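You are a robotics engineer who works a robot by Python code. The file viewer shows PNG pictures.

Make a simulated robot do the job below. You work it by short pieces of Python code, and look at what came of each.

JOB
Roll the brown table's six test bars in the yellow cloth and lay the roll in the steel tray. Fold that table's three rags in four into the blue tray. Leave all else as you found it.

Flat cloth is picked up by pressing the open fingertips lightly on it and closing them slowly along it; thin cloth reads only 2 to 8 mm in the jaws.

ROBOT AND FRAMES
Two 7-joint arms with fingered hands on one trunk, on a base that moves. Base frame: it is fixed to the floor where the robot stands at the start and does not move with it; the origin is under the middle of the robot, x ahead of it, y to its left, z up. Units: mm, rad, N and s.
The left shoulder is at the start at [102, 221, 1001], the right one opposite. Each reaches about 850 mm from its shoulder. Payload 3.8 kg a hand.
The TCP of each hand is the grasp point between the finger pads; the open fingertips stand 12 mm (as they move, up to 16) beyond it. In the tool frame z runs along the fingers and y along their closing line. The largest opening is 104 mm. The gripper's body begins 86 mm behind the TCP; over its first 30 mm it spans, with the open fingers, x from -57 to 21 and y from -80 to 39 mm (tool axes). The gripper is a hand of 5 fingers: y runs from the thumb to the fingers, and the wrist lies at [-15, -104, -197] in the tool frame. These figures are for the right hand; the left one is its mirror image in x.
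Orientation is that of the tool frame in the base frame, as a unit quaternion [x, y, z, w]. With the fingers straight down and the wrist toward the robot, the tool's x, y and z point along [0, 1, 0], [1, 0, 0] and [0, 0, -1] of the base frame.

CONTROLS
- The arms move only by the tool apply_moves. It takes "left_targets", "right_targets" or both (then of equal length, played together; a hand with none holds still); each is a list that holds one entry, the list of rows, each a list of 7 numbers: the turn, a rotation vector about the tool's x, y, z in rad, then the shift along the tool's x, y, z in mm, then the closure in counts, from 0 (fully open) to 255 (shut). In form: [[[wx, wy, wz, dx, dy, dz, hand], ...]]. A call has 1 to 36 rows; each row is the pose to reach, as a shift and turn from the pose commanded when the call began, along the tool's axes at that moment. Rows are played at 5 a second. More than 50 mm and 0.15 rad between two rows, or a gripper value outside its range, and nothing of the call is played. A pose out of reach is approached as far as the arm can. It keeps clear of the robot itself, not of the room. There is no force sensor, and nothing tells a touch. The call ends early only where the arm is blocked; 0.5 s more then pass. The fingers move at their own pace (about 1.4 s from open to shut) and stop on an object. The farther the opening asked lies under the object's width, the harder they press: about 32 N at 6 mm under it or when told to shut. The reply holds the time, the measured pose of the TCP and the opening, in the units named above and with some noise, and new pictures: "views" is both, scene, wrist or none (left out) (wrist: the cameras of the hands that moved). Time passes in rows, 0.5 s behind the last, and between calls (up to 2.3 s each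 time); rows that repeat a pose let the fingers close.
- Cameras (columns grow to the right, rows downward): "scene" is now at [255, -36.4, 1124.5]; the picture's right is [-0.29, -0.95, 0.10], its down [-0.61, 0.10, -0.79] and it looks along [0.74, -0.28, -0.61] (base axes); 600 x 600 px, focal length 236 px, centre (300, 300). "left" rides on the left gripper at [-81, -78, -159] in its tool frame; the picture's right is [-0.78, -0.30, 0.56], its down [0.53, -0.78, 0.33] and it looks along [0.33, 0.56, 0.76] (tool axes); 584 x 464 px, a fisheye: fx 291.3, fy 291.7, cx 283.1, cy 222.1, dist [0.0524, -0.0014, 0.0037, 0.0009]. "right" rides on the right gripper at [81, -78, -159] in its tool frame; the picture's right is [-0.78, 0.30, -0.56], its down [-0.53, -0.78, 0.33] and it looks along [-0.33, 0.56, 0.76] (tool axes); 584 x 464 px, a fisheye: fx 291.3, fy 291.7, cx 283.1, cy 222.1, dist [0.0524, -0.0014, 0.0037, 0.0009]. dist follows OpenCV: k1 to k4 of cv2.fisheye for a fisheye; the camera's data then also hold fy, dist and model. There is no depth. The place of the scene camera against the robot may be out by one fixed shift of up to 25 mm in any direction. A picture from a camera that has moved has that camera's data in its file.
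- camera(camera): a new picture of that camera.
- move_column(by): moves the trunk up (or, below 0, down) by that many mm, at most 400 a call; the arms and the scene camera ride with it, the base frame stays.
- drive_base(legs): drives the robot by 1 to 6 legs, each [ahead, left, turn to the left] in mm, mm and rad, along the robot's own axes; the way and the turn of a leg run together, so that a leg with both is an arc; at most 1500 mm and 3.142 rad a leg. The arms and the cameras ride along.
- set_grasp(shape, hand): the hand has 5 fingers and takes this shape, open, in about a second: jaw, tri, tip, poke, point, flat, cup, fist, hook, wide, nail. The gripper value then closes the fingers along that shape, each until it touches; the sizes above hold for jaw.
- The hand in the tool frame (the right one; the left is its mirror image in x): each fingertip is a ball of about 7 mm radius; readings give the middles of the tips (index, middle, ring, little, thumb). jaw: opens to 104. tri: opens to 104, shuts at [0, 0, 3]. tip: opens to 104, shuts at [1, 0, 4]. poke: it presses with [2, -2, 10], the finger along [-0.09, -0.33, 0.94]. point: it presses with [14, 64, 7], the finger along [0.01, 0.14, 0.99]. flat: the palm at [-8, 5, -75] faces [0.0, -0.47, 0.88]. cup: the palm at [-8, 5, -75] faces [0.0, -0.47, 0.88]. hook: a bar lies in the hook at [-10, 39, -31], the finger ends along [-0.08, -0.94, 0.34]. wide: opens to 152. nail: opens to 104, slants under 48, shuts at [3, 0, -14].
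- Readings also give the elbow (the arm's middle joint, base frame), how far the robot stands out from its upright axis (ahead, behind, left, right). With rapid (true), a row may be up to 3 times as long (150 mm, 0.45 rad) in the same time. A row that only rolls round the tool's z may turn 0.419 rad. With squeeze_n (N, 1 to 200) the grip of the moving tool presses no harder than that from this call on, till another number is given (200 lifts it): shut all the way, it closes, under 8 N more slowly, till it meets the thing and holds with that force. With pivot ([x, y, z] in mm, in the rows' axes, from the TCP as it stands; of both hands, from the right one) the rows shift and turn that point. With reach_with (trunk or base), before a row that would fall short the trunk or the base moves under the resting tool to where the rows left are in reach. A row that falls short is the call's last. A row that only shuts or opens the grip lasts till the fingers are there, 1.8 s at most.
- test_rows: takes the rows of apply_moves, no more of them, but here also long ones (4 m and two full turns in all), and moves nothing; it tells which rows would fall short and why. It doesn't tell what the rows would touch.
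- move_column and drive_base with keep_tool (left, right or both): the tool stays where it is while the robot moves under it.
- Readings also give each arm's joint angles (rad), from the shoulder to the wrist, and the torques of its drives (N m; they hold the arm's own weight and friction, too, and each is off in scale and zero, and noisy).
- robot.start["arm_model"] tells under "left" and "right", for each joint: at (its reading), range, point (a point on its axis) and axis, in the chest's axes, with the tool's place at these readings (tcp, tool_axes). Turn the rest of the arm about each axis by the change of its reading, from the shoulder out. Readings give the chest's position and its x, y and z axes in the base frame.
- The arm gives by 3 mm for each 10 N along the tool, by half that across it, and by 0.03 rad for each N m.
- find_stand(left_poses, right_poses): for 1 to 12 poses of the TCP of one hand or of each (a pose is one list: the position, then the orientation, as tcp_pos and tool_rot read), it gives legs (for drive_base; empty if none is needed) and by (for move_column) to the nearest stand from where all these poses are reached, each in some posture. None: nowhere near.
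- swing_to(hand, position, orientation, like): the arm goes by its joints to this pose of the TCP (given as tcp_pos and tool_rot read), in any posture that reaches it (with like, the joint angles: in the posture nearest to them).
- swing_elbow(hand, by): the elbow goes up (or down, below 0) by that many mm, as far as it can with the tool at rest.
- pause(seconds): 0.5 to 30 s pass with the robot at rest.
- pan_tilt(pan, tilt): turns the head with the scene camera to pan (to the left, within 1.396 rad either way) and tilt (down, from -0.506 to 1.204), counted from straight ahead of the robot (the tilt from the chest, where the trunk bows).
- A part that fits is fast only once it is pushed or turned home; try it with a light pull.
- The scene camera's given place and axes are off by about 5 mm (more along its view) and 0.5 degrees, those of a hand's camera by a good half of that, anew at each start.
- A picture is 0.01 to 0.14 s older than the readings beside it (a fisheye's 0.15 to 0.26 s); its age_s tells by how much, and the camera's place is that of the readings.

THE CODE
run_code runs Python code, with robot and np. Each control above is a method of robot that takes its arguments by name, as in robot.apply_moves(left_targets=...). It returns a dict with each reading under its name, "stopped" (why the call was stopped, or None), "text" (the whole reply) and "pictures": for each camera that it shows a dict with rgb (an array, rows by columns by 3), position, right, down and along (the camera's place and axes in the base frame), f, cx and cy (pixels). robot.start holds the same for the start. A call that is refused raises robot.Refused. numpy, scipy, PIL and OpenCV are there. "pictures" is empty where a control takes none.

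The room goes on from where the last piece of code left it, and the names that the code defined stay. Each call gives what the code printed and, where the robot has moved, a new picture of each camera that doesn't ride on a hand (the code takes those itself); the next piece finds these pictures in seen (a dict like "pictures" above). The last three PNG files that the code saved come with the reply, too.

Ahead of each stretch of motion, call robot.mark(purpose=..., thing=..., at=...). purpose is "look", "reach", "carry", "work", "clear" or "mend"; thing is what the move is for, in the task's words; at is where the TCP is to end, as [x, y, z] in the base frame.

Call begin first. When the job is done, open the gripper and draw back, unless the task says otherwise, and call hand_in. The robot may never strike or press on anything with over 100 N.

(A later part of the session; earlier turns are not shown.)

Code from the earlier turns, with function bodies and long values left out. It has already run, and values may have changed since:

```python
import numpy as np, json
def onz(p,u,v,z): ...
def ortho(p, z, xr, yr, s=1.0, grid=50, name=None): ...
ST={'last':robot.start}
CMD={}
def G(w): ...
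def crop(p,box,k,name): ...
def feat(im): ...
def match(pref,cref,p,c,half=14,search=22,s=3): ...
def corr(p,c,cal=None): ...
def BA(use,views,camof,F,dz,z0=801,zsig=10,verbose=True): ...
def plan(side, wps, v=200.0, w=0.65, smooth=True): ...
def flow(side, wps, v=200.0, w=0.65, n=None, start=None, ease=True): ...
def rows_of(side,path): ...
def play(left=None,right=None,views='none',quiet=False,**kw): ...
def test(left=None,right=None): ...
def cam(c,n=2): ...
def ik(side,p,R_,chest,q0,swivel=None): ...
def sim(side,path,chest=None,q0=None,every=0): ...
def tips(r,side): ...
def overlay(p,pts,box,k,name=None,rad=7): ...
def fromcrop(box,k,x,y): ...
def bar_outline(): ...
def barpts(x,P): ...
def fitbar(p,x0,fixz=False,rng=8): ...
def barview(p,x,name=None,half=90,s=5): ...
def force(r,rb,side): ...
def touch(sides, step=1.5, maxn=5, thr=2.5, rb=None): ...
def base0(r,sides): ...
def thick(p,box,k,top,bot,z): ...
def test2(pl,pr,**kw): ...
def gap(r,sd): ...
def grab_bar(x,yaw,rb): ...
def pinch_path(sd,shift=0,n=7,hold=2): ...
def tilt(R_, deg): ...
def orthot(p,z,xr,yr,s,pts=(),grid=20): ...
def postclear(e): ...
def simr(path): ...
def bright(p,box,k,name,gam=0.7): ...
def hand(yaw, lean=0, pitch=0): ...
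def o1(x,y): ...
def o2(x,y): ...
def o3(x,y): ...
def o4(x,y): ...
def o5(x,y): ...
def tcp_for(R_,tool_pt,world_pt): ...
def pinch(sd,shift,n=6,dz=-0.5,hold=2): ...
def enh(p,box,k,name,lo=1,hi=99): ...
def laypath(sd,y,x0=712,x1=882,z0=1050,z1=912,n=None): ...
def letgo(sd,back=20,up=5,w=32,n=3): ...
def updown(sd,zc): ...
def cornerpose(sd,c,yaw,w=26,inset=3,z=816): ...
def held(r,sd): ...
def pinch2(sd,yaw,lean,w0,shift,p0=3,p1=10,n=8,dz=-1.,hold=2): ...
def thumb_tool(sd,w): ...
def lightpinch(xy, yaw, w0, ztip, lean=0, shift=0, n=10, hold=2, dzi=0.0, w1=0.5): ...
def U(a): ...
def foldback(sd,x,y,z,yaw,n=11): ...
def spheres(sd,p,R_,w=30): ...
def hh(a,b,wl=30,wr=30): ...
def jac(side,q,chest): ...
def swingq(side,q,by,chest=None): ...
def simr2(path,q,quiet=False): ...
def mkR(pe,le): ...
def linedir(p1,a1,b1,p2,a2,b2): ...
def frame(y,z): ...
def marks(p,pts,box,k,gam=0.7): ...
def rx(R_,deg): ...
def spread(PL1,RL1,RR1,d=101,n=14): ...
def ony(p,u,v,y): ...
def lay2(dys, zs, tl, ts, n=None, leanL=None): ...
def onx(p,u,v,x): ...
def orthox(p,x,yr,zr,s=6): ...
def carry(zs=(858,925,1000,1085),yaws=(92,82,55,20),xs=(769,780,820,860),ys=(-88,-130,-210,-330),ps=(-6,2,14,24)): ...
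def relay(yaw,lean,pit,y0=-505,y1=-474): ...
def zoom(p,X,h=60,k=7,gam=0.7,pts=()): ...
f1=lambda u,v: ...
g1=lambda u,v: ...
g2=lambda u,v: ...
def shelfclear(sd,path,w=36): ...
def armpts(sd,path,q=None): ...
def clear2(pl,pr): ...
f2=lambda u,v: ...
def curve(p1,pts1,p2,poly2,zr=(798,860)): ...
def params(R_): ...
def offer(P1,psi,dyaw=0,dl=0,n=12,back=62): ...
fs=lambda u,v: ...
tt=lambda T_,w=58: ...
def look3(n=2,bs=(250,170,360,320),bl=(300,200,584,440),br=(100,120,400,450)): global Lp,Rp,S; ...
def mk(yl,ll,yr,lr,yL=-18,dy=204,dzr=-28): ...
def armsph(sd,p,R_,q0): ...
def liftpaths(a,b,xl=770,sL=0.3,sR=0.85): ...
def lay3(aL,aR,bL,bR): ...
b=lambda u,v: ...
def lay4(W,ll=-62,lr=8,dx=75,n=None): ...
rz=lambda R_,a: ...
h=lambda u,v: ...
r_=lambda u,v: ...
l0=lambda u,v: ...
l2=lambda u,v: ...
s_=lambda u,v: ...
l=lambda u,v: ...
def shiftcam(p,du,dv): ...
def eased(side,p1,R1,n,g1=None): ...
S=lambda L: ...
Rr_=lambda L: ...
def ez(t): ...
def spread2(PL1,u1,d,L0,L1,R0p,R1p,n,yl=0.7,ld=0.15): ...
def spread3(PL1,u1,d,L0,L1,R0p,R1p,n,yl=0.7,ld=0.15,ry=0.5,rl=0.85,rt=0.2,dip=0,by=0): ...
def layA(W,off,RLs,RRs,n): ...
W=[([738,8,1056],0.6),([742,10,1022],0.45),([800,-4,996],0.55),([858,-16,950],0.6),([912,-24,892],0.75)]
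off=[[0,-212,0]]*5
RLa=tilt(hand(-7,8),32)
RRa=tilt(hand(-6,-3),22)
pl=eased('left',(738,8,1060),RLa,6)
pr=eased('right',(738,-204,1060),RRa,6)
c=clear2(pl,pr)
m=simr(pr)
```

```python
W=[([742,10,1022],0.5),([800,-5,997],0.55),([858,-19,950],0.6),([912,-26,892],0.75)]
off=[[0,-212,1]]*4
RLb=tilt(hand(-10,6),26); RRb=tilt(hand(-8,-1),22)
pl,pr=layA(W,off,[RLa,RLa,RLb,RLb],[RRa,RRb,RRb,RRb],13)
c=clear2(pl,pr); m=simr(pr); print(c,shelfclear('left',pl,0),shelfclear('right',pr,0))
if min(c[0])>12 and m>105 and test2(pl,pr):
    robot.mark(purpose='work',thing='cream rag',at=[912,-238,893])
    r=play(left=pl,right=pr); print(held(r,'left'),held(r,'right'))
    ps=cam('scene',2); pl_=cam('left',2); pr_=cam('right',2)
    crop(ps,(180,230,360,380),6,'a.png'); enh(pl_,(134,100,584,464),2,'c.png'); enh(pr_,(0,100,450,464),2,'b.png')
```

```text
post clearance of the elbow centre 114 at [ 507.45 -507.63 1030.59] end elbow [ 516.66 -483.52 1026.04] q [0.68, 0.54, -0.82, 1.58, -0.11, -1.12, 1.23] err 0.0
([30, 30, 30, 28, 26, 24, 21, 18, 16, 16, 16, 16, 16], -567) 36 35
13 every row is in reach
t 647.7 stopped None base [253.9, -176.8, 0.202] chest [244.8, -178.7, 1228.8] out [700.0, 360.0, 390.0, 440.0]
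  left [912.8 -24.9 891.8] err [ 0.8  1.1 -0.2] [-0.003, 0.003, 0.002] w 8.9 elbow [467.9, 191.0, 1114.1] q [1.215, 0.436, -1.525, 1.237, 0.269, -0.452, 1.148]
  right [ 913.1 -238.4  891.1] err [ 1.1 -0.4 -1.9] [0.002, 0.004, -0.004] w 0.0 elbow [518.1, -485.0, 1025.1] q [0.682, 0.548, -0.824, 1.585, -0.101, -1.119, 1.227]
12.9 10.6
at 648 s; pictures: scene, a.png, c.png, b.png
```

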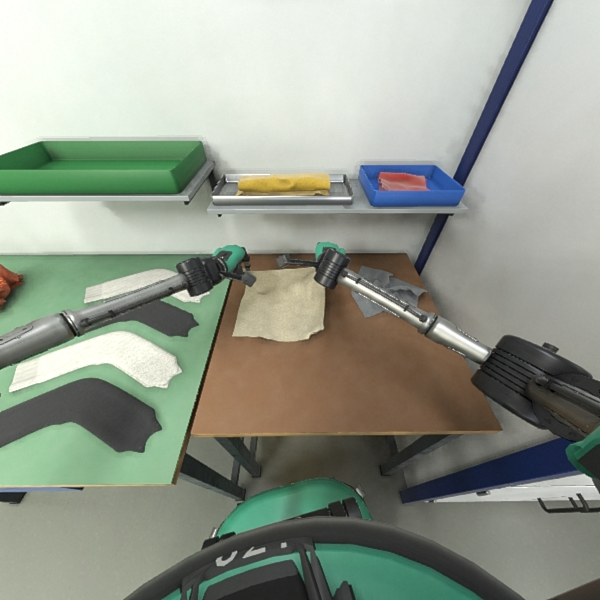

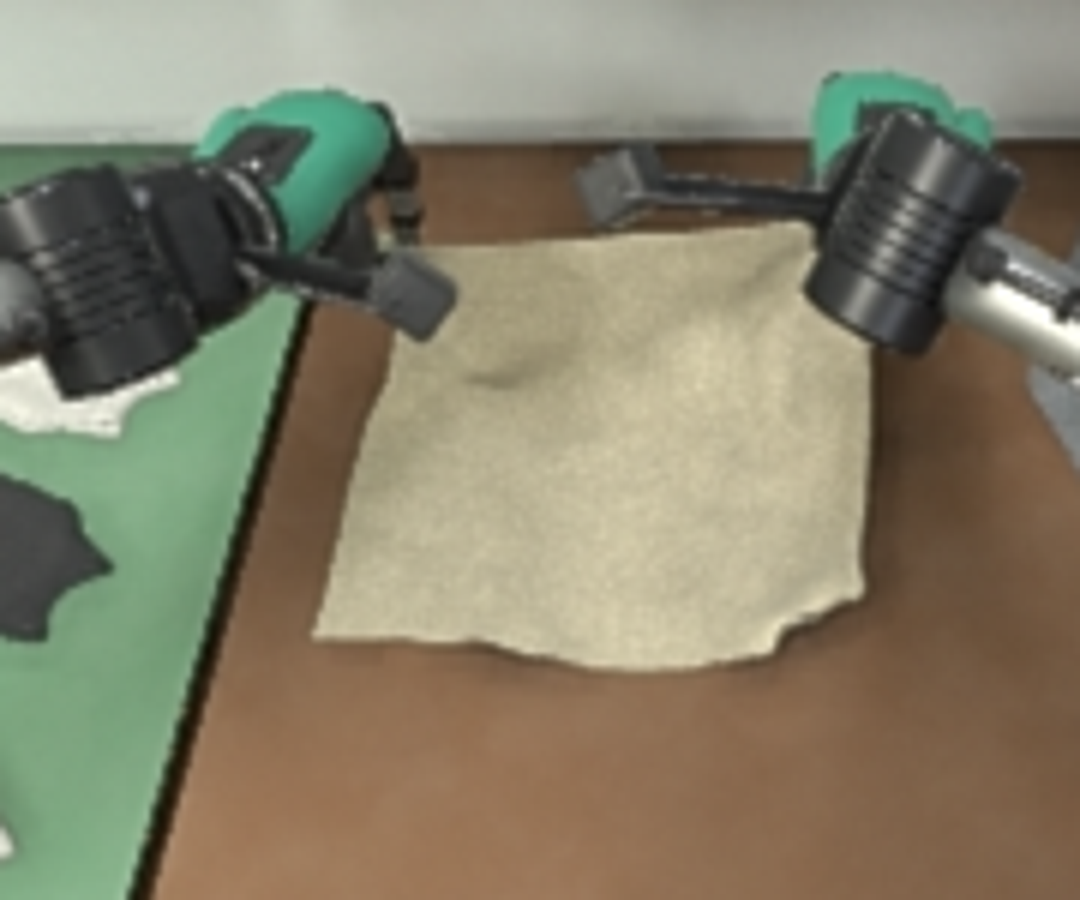

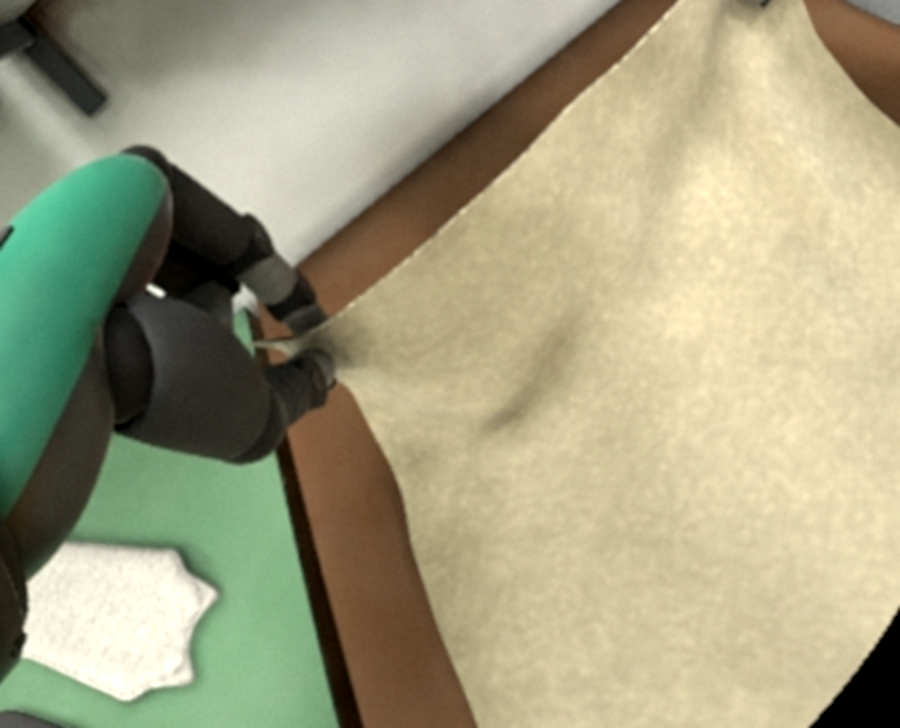

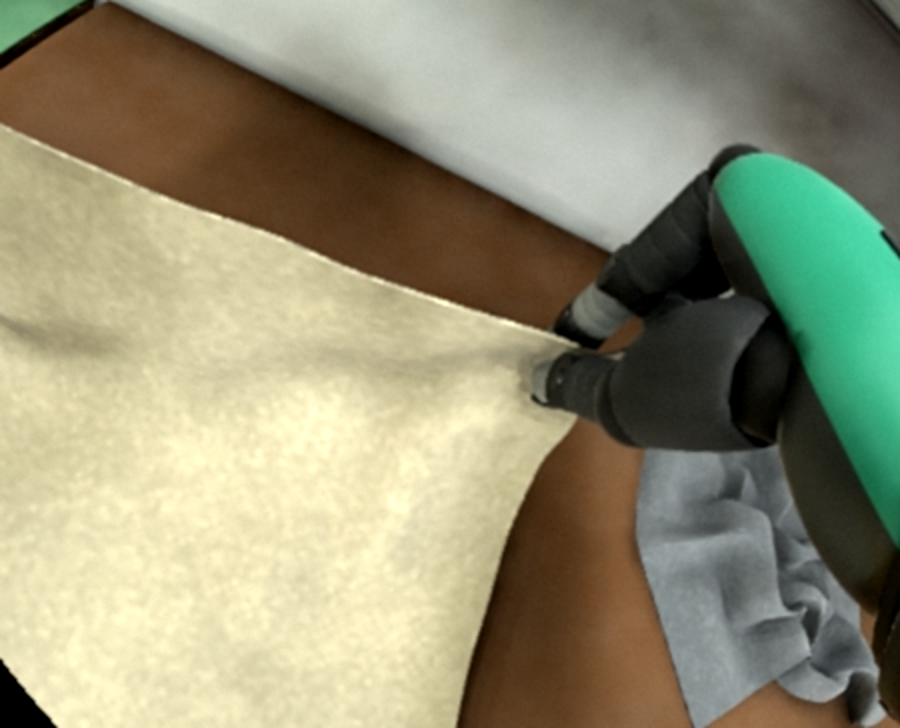

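```python
ps=cam('scene',4)
ortho(ps,802,(690,940),(-300,40),3,50,'a.png'); enh(ps,(290,310,340,350),16,'b.png')
for u,v in ((315,638),(480,642),(640,670),(775,653),(785,628),(862,598),(865,520),(870,430),(345,500)):
    print(onz(ps,180+u/6-.42,230+v/6-.42,802).round(0))
```

```text
[751.  -1. 802.]
[748. -76. 802.]
[ 732. -148.  802.]
[ 740. -208.  802.]
[ 754. -213.  802.]
[ 770. -249.  802.]
[ 816. -254.  802.]
[ 876. -262.  802.]
[832.  -1. 802.]
at 648 s; pictures: a.png, b.png
```

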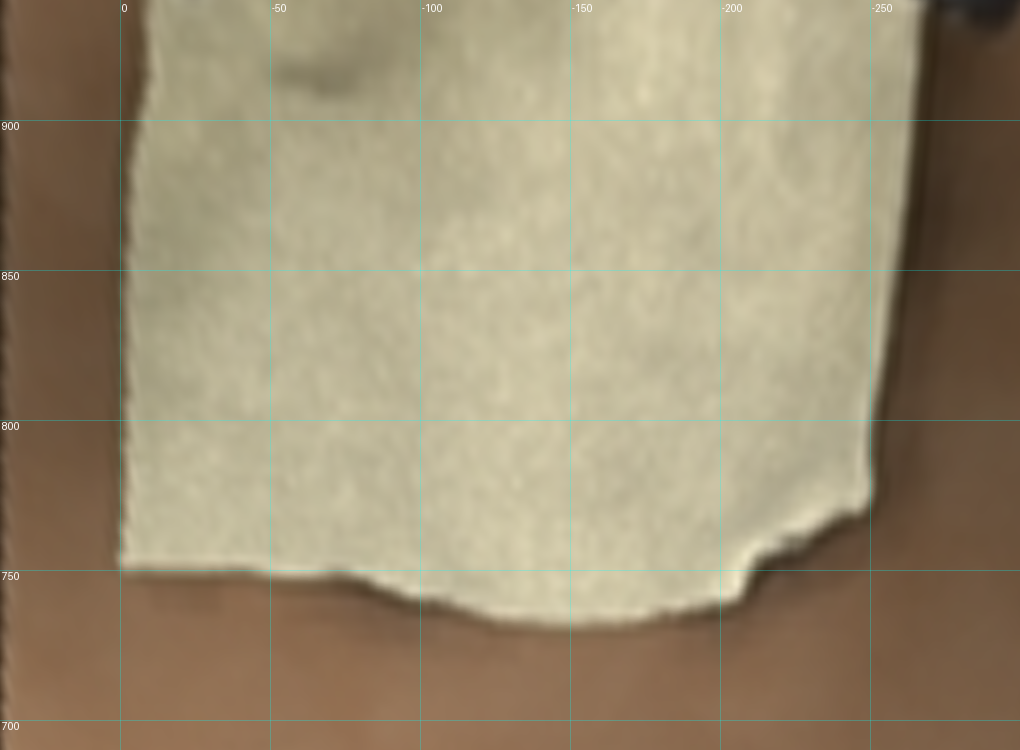

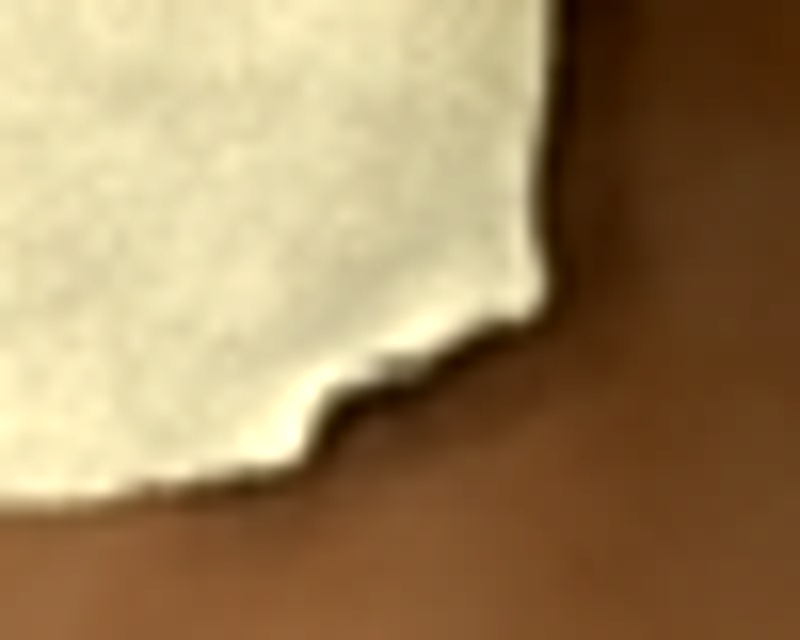

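```python
RLc=tilt(hand(-14,6),26); RRc=tilt(hand(-8,-1),24)
fl=flow('left',[dict(p=[868,-20,887]),dict(p=[815,-16,857],R=RLc),dict(p=[781,-16,828])],v=110,n=9)
fr=flow('right',[dict(p=[866,-232,888]),dict(p=[811,-228,858],R=RRc),dict(p=[775,-228,830])],v=110,n=9)
c=clear2(fl,fr); m=simr(fr); print(c)
if min(c[0])>12 and m>105 and test2(fl,fr):
    robot.mark(purpose='work',thing='cream rag',at=[775,-228,830])
    r=play(left=fl,right=fr); print(held(r,'left'),held(r,'right'))
    ps=cam('scene',2); pl_=cam('left',2); pr_=cam('right',2)
    crop(ps,(180,230,360,380),6,'a.png'); enh(pl_,(134,100,584,464),2,'c.png'); enh(pr_,(0,100,450,464),2,'b.png')
```

```text
post clearance of the elbow centre 99 at [ 446.18 -522.58  994.4 ] end elbow [ 446.18 -522.58  994.4 ] q [0.36, 0.64, -0.93, 1.92, -0.42, -1.26, 1.49] err 0.0
([16, 15, 16, 17, 18, 19, 19, 19, 19], -582)
at 648 s; pictures: none, as the robot has not moved
```

```python
for RLc,RRc in ((tilt(hand(-20,6),26),tilt(hand(-14,0),24)),(tilt(hand(-20,6),26),tilt(hand(-14,0),28)),(tilt(hand(-24,6),26),tilt(hand(-17,0),26))):
    fl=flow('left',[dict(p=[868,-20,887]),dict(p=[815,-16,857],R=RLc),dict(p=[781,-16,828])],v=110,n=9)
    fr=flow('right',[dict(p=[866,-232,888]),dict(p=[811,-228,858],R=RRc),dict(p=[775,-228,830])],v=110,n=9)
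    c=clear2(fl,fr); m=simr(fr); print(c)
    if min(c[0])>12 and m>110: break
if min(c[0])>12 and m>110 and test2(fl,fr):
    robot.mark(purpose='work',thing='cream rag',at=[775,-228,830])
    r=play(left=fl,right=fr); print(held(r,'left'),held(r,'right'))
    ps=cam('scene',2); pl_=cam('left',2); pr_=cam('right',2)
    crop(ps,(180,230,360,380),6,'a.png'); enh(pl_,(134,100,584,464),2,'c.png'); enh(pr_,(0,100,450,464),2,'b.png')
```

```text
post clearance of the elbow centre 113 at [ 446.92 -508.74  987.24] end elbow [ 446.92 -508.74  987.24] q [0.37, 0.59, -0.93, 1.89, -0.45, -1.35, 1.54] err 0.0
([16, 15, 16, 19, 22, 26, 26, 26, 26], -568)
9 every row is in reach
t 650.1 stopped None base [253.9, -176.8, 0.202] chest [244.1, -178.8, 1229.8] out [570.0, 360.0, 460.0, 440.0]
  left [781.  -15.4 828.1] err [0.  0.6 0.1] [-0.001, 0.001, 0.003] w 8.9 elbow [386.0, 255.2, 1082.9] q [0.962, 0.744, -1.494, 1.669, -0.065, -0.461, 1.213]
  right [ 775.5 -228.4  828.1] err [ 0.5 -0.4 -1.9] [-0.002, 0.001, 0.002] w 0.0 elbow [445.0, -508.1, 987.0] q [0.36, 0.585, -0.923, 1.881, -0.457, -1.34, 1.545]
12.9 11.5
at 650 s; pictures: scene, a.png, c.png, b.png
```

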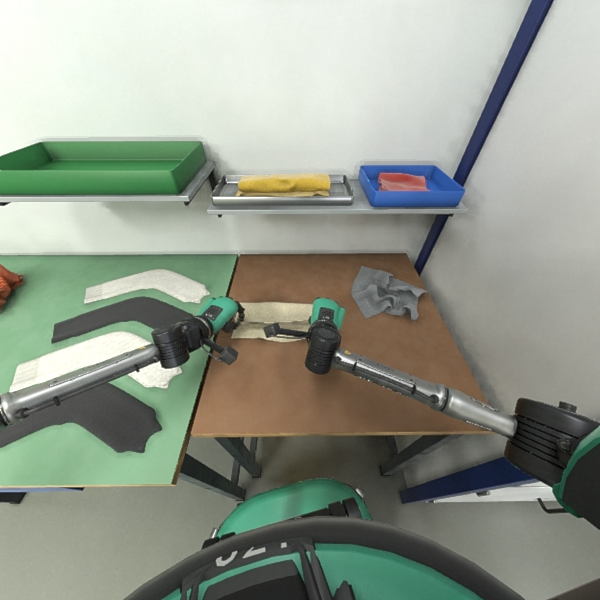

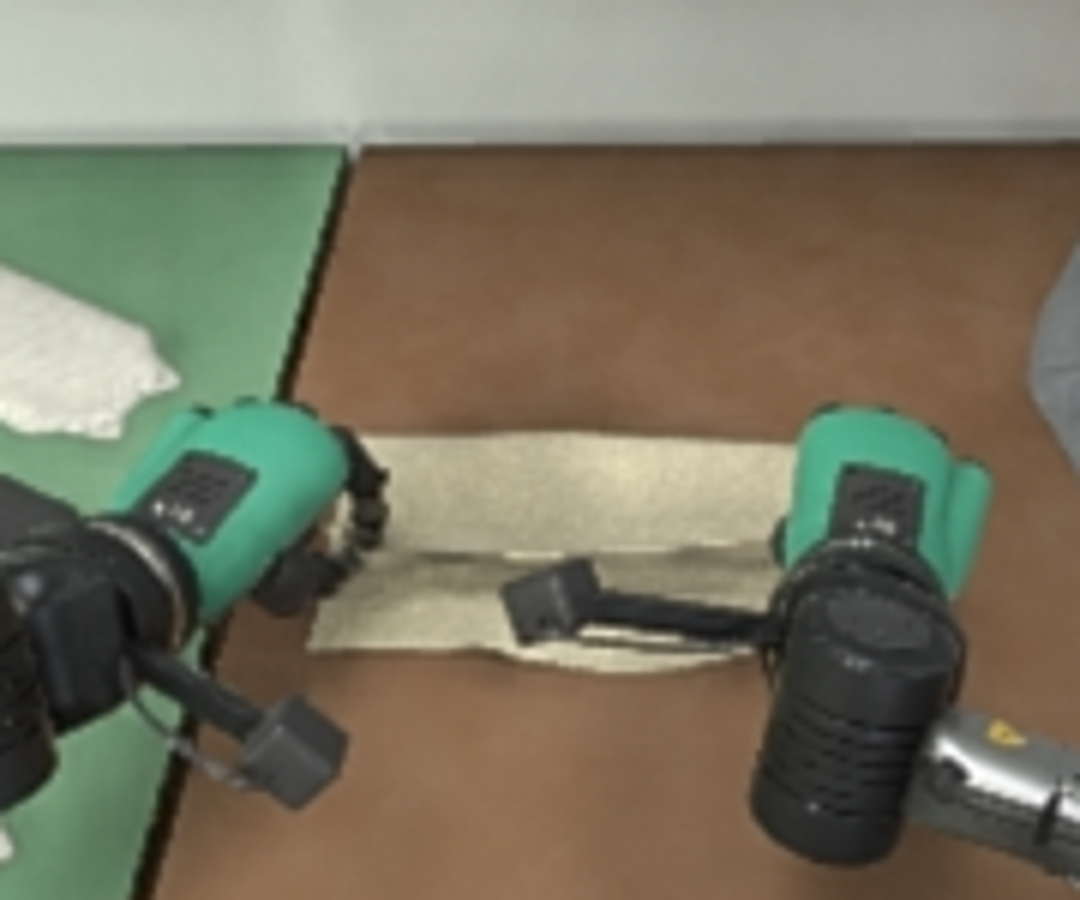

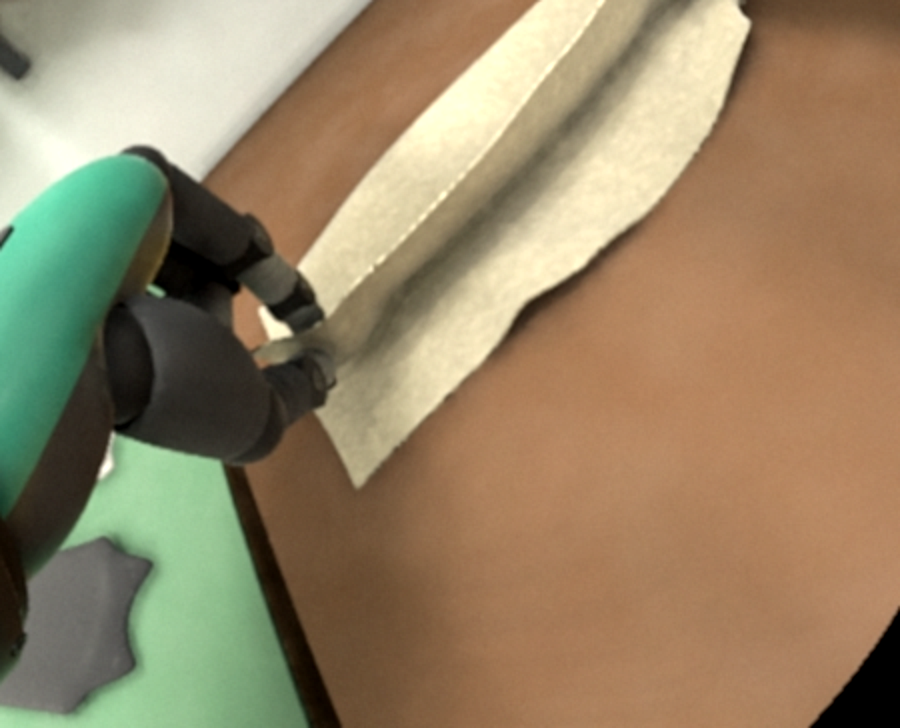

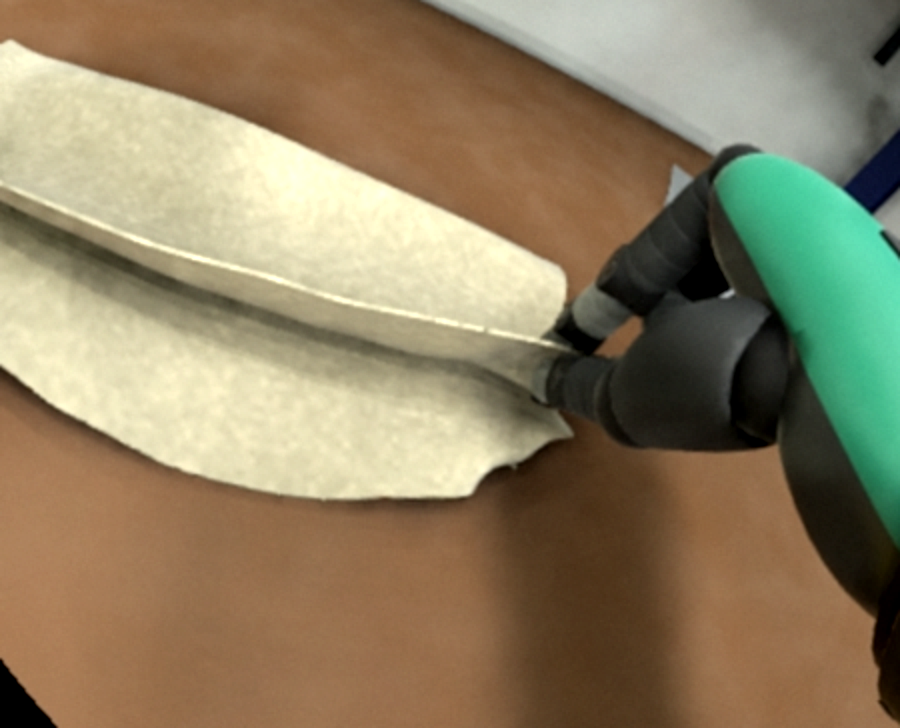

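```python
for nm,p_,pts,z in (('near scene',ps,[(180+u/6-.42,230+v/6-.42) for u,v in ((308,652),(480,650),(640,675))],802),
   ('near left',pl_,[(134+u/2,100+v/2) for u,v in ((358,488),(520,315),(640,220),(748,28))],802),
   ('near right',pr_,[(u/2,100+v/2) for u,v in ((0,365),(200,478),(330,498),(472,495),(573,435))],802),
   ('fold scene',ps,[(180+u/6-.42,230+v/6-.42) for u,v in ((380,436),(560,431),(780,443))],815),
   ('fold right',pr_,[(u/2,100+v/2) for u,v in ((12,42),(200,103),(400,195),(562,270))],815),
   ('fold left',pl_,[(134+u/2,100+v/2) for u,v in ((260,310),(400,140),(540,0))],815)):
    print(nm,[onz(p_,u,v,z)[:2].round(0).tolist() for u,v in pts])
E=curve(pr_,[(u/2,100+v/2) for u,v in ((0,185),(150,245),(330,295),(480,330))],pl_,[(134+u/2,100+v/2) for u,v in ((325,320),(380,262),(445,195),(490,145),(540,70),(605,0))],zr=(805,870)); print(E.round(0))
```

```text
near scene [[744.0, 1.0], [744.0, -76.0], [730.0, -148.0]]
near left [[741.0, 2.0], [742.0, -70.0], [730.0, -114.0], [740.0, -202.0]]
near right [[737.0, -72.0], [724.0, -131.0], [727.0, -166.0], [736.0, -209.0], [766.0, -251.0]]
fold scene [[864.0, -16.0], [866.0, -105.0], [857.0, -215.0]]
fold right [[848.0, -9.0], [856.0, -88.0], [848.0, -174.0], [840.0, -250.0]]
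fold left [[843.0, -4.0], [854.0, -103.0], [845.0, -199.0]]
[[ 760.  -64.  841.]
 [ 759. -105.  841.]
 [ 762. -150.  842.]
 [ 801. -213.  805.]]
at 650 s; pictures: none, as the robot has not moved
```

```python
pL=CMD['left'][0]; pR=CMD['right'][0]
pl=letgo('left',back=27,up=3,w=33,n=3); pr=letgo('right',back=27,up=3,w=33,n=3)
pl+=flow('left',[dict(p=pl[-1][0]+[-3,0,32],t=0.35),dict(p=(815,-15,880),R=hand(-10,2,8),g=G(35))],v=140,start=pl[-1],n=7)
pr+=flow('right',[dict(p=pr[-1][0]+[0,0,34],t=0.35),dict(p=(800,-262,955),R=tilt(hand(-4,8),8),g=G(30))],v=150,start=pr[-1],n=7)
c=clear2(pl,pr); m=simr(pr); print(c)
if min(c[0])>12 and m>105 and test2(pl,pr):
    robot.mark(purpose='clear',thing='cream rag',at=[815,-15,880])
    r=play(left=pl,right=pr)
```

```text
post clearance of the elbow centre 110 at [ 441.33 -511.78  987.41] end elbow [ 508.08 -508.69 1030.88] q [0.64, 0.62, -0.71, 2.01, 0.13, -1.66, 0.94] err 0.0
([26, 27, 28, 29, 30, 32, 28, 26, 28, 35], -571)
10 every row is in reach
t 652.8 stopped None base [253.9, -176.7, 0.202] chest [243.7, -178.5, 1230.0] out [620.0, 360.0, 430.0, 460.0]
  left [815.  -14.8 880.6] err [0.  0.2 0.6] [-0.001, 0.0, 0.001] w 35.7 elbow [446.2, 235.1, 1141.1] q [1.293, 0.614, -1.597, 1.569, 0.679, -0.749, 0.953]
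  right [ 800.3 -261.7  953.5] err [ 0.3  0.3 -1.5] [-0.003, 0.003, -0.001] w 31.9 elbow [508.0, -510.8, 1031.9] q [0.637, 0.632, -0.716, 2.011, 0.134, -1.656, 0.953]
at 653 s; pictures: scene
```

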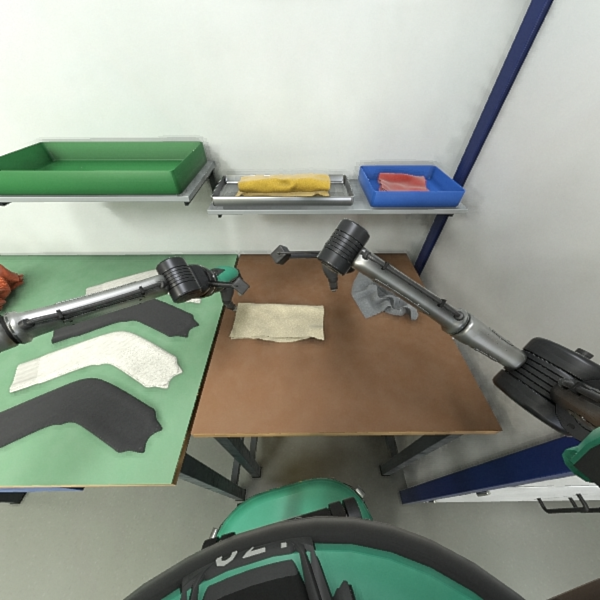

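```python
ps=cam('scene',3); pl_=cam('left',3); pr_=cam('right',3)
ortho(pl_,804,(700,900),(-280,40),3,50,'a.png'); ortho(pr_,804,(700,900),(-280,40),3,50,'b.png'); enh(pl_,(200,180,480,400),4,'c.png')
```

```text
at 653 s; pictures: a.png, b.png, c.png
```

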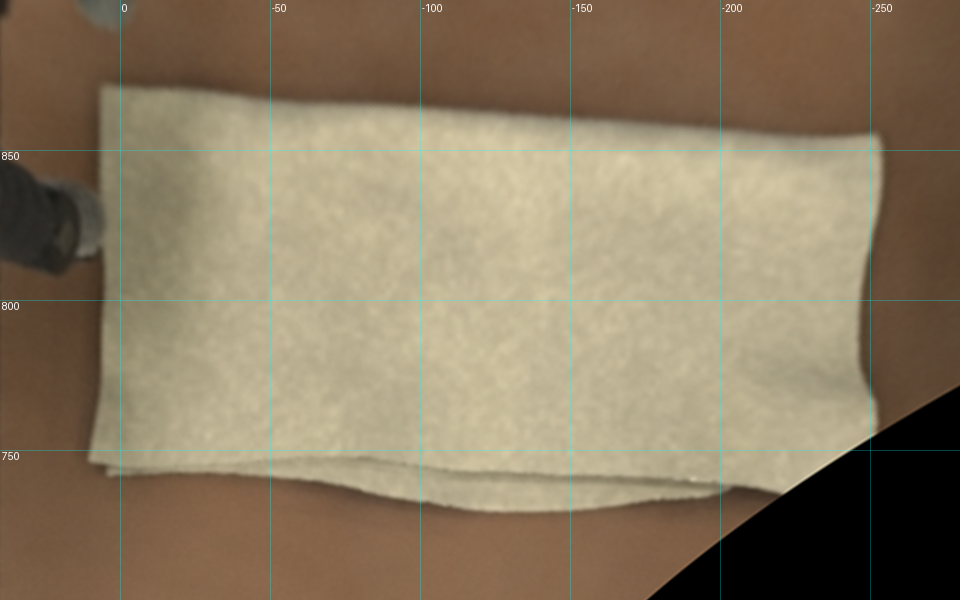

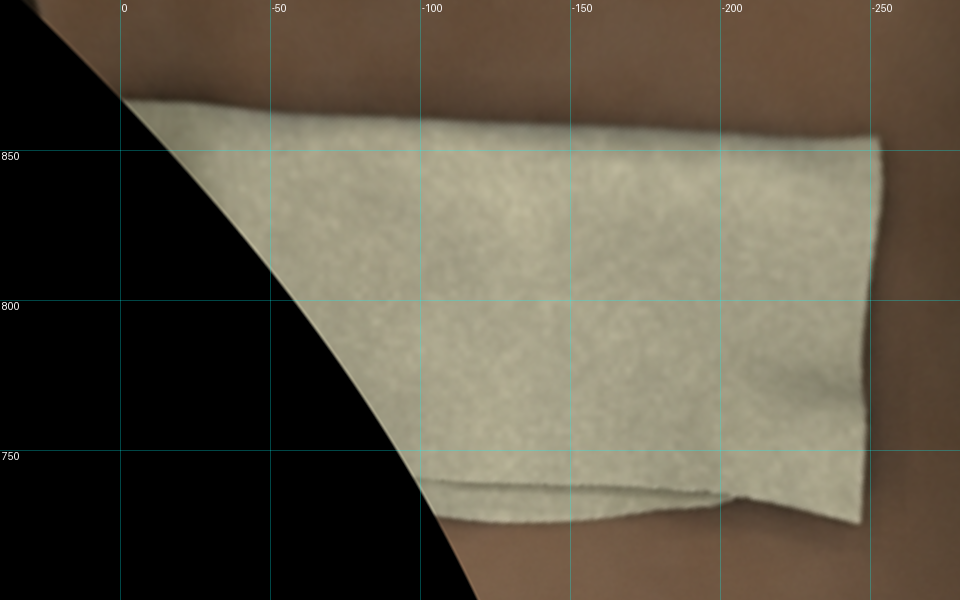

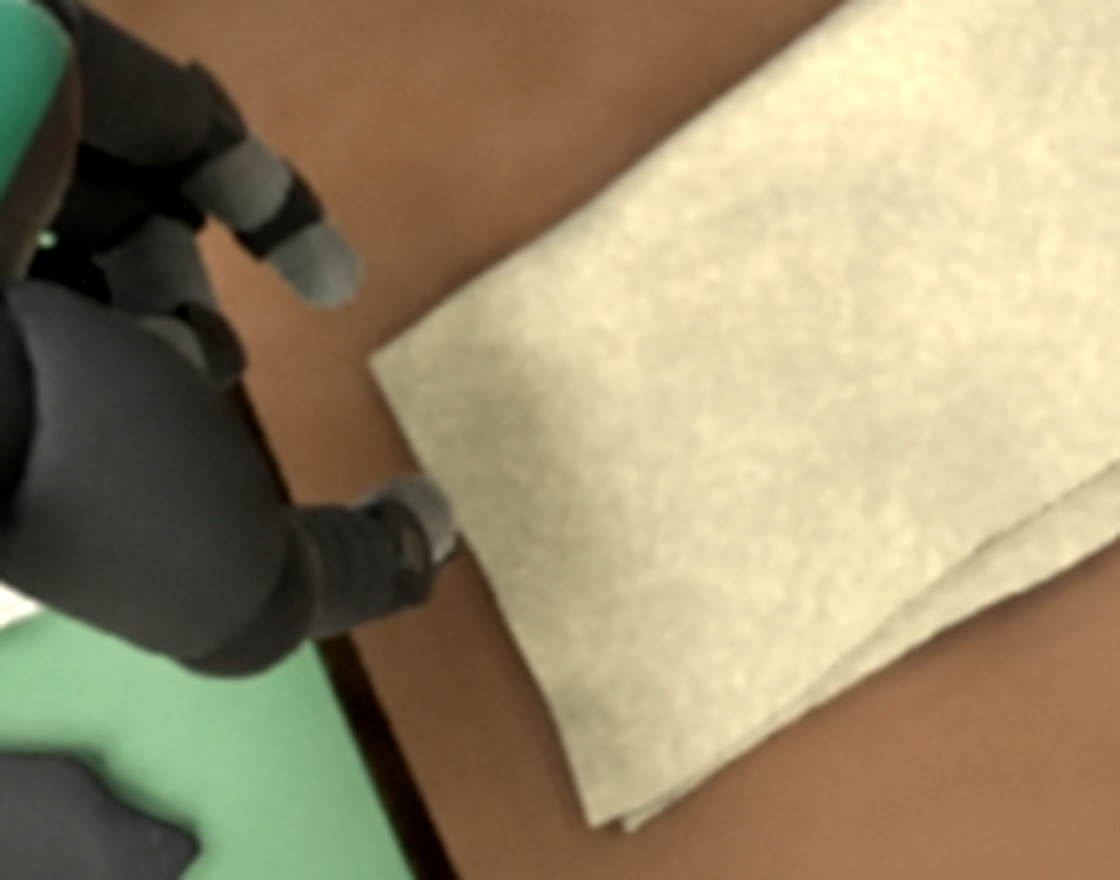

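```python
Rp=hand(-5,0,3); f=np.array(ST['last']['left_fingertips']); print(f[[0,4]])
th=f[4].copy(); 
P1=tcp_for(Rp,th,(853,-13,0)); P1[2]=813.3
dv=np.array([np.cos(np.radians(-5)),np.sin(np.radians(-5)),0])
pl=flow('left',[dict(p=P1+[0,0,22],R=Rp,g=G(35),v=130),dict(p=P1,v=50)],n=6)
pl+=plan('left',[dict(n=1)])[:0]
P2=P1-dv*32
pl+=[(P1+(P2-P1)*t,Rp,G(35)) for t in (0.1,0.35,0.62,0.87,1)]
pr=[tuple(CMD['right'])]
print(P1,P2,clear2(pl,pr),shelfclear('left',pl)); 
if test2(pl,pr):
    robot.mark(purpose='reach',thing='cream rag',at=[float(x) for x in P2.round()])
    rb=ST['last']; r=play(left=pl); print(force(r,rb,'left'))
    pl_=cam('left',2); ps=cam('scene',2)
    ortho(pl_,804,(700,900),(-280,40),3,50,'a.png'); enh(pl_,(200,180,480,400),4,'c.png')
```

```text
[[  0.3  25.1   3.6]
 [  0.3 -25.7   3.1]]
[878.38 -15.52 813.3 ] [846.5  -12.73 813.3 ] ([43, 58, 72, 80, 87, 93, 91, 88, 85, 82, 81], -569) 78
11 every row is in reach
t 655.4 stopped None base [253.9, -176.8, 0.202] chest [244.4, -178.9, 1229.1] out [660.0, 360.0, 380.0, 460.0]
  left [847.6 -12.8 814.9] err [ 1.1  -0.07  1.6 ] [-0.004, -0.0, 0.002] w 33.4 elbow [475.8, 183.1, 1117.7] q [1.248, 0.401, -1.641, 1.218, 0.726, -0.717, 0.922]
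(5.6587193911647455, 0.6015425858513015)
at 655 s; pictures: scene, a.png, c.png
```

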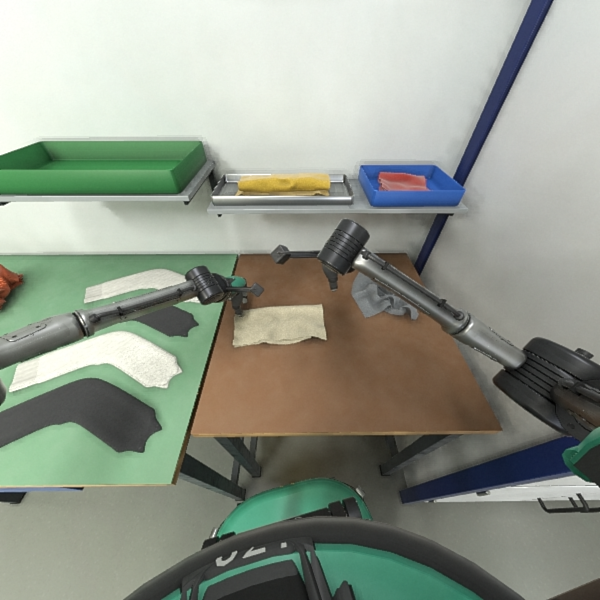

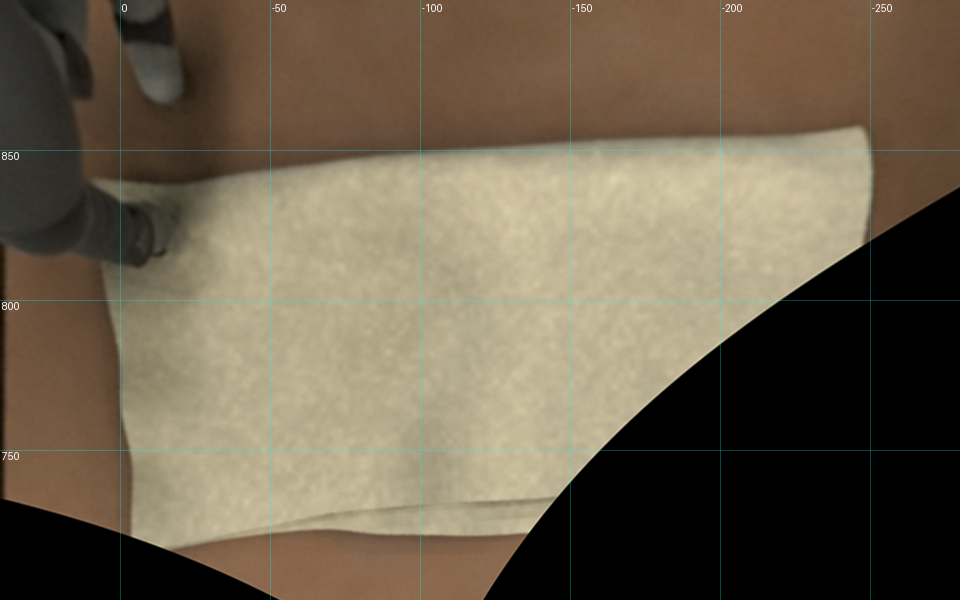

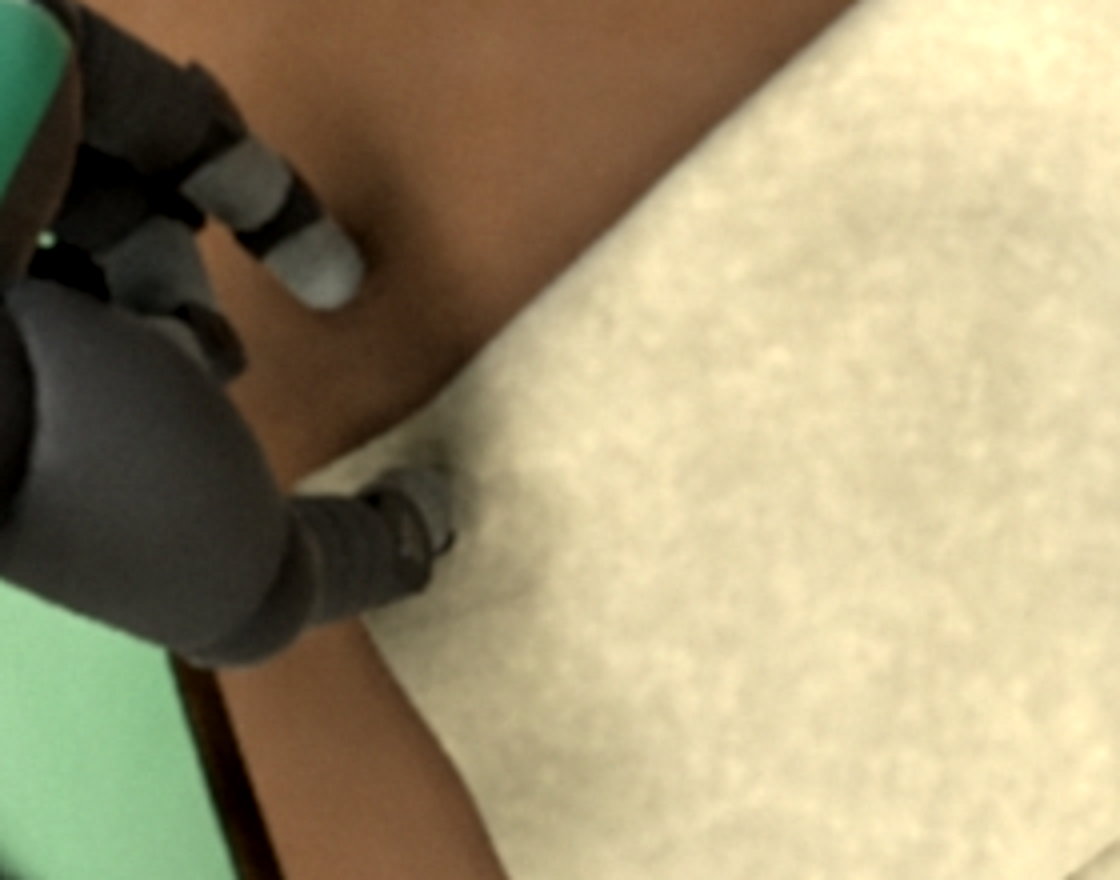

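```python
Rp=hand(5,0,-3.4)
P3=tcp_for(Rp,th,(806,-15,0)); P3[2]=812.0
p0=CMD['left'][0]
pl=flow('left',[dict(p=p0+[-2,0,9],t=0.25),dict(p=P3+[2,0,10],R=Rp,t=0.35),dict(p=P3,t=0.4)],n=5)
print(P3)
robot.mark(purpose='reach',thing='cream rag',at=[float(x) for x in P3.round()])
r=play(left=pl); print(force(r,rb,'left'),tips(r,'left')[[0,4]])
pl_=cam('left',2); ortho(pl_,804,(700,900),(-280,40),3,50,'a.png'); enh(pl_,(200,180,480,400),4,'c.png')
```

```text
[831.77 -13.05 812.  ]
t 656.8 stopped None base [253.9, -176.7, 0.202] chest [244.4, -178.9, 1229.6] out [650.0, 360.0, 360.0, 460.0]
  left [832.9 -12.8 813.4] err [1.13 0.25 1.4 ] [-0.004, -0.002, -0.0] w 35.0 elbow [482.0, 171.9, 1122.1] q [1.264, 0.361, -1.637, 1.208, 0.777, -0.895, 1.044]
(3.4091116063594886, 0.6525673466764226) [[857.64 -10.33 808.42]
 [806.44 -14.53 812.06]]
at 657 s; pictures: scene, a.png, c.png
```

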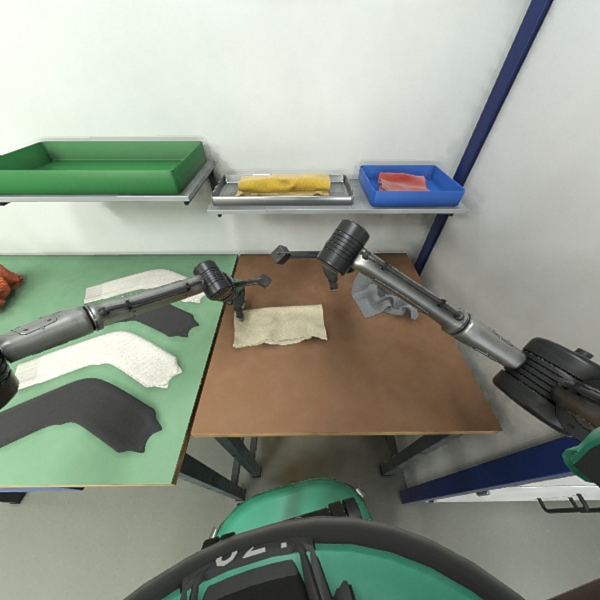

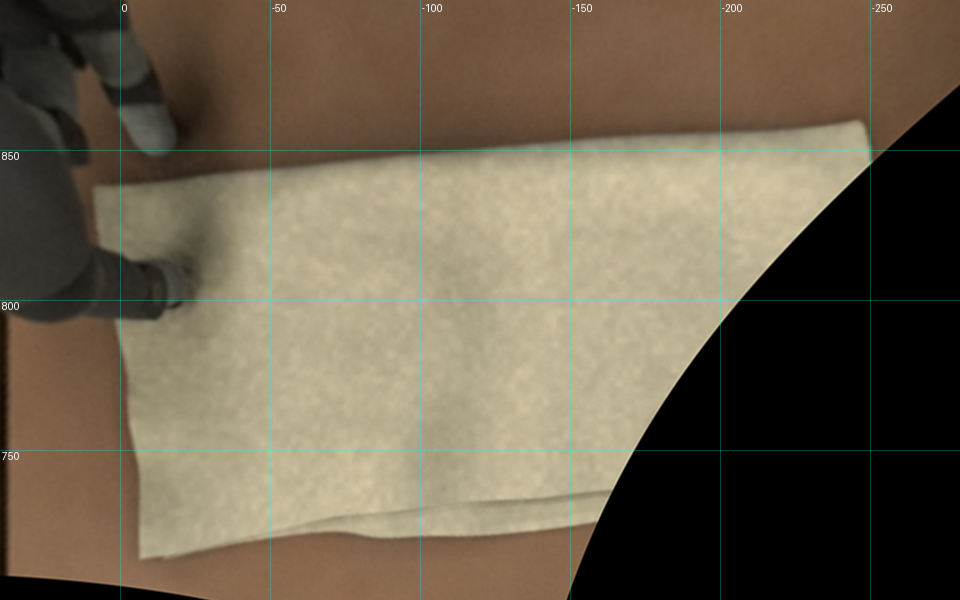

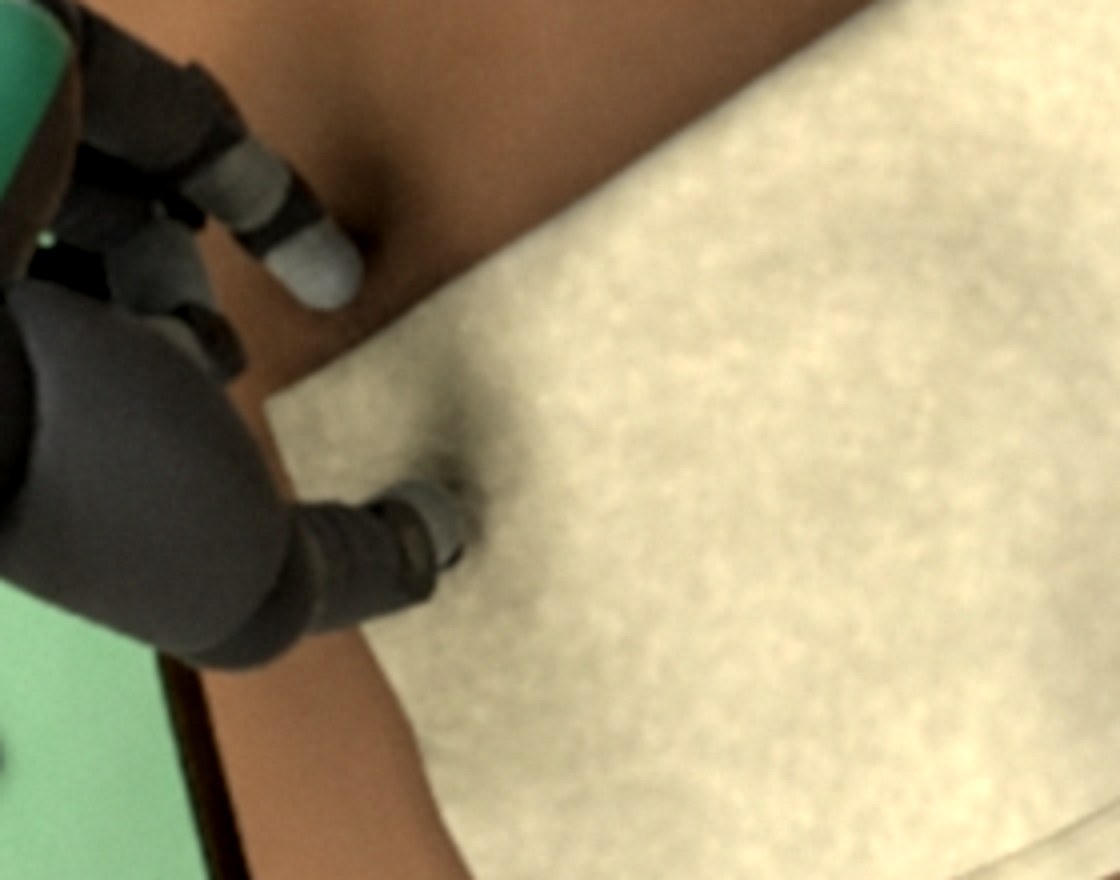

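```python
pl=pinch2('left',5,0,35,-15,p0=-3.4,p1=-2.5,n=8,dz=-0.5,hold=0)
pl+=[(pl[-1][0],pl[-1][1],255)]*2
robot.mark(purpose='work',thing='cream rag',at=[float(x) for x in pl[-1][0].round()])
r=play(left=pl,squeeze_n=14); print(force(r,rb,'left'),held(r,'left'),np.array(r['left_fingertips'])[[0,4]])
pl_=cam('left',2); ortho(pl_,804,(700,900),(-280,40),3,50,'a.png'); enh(pl_,(200,180,480,400),4,'c.png')
```

```text
t 659.3 stopped None base [253.9, -176.7, 0.202] chest [244.5, -178.9, 1229.6] out [630.0, 360.0, 380.0, 460.0]
  left [817.4 -13.3 811.8] err [0.58 1.05 0.3 ] [0.003, -0.002, -0.0] w 7.2 elbow [475.1, 185.1, 1120.1] q [1.251, 0.408, -1.641, 1.3, 0.726, -0.918, 1.101]
(2.951179910815702, 0.6502859815885313) 9.7 [[-3.   6.2  2.3]
 [-0.7 -3.5  1.2]]
at 659 s; pictures: scene, a.png, c.png
```

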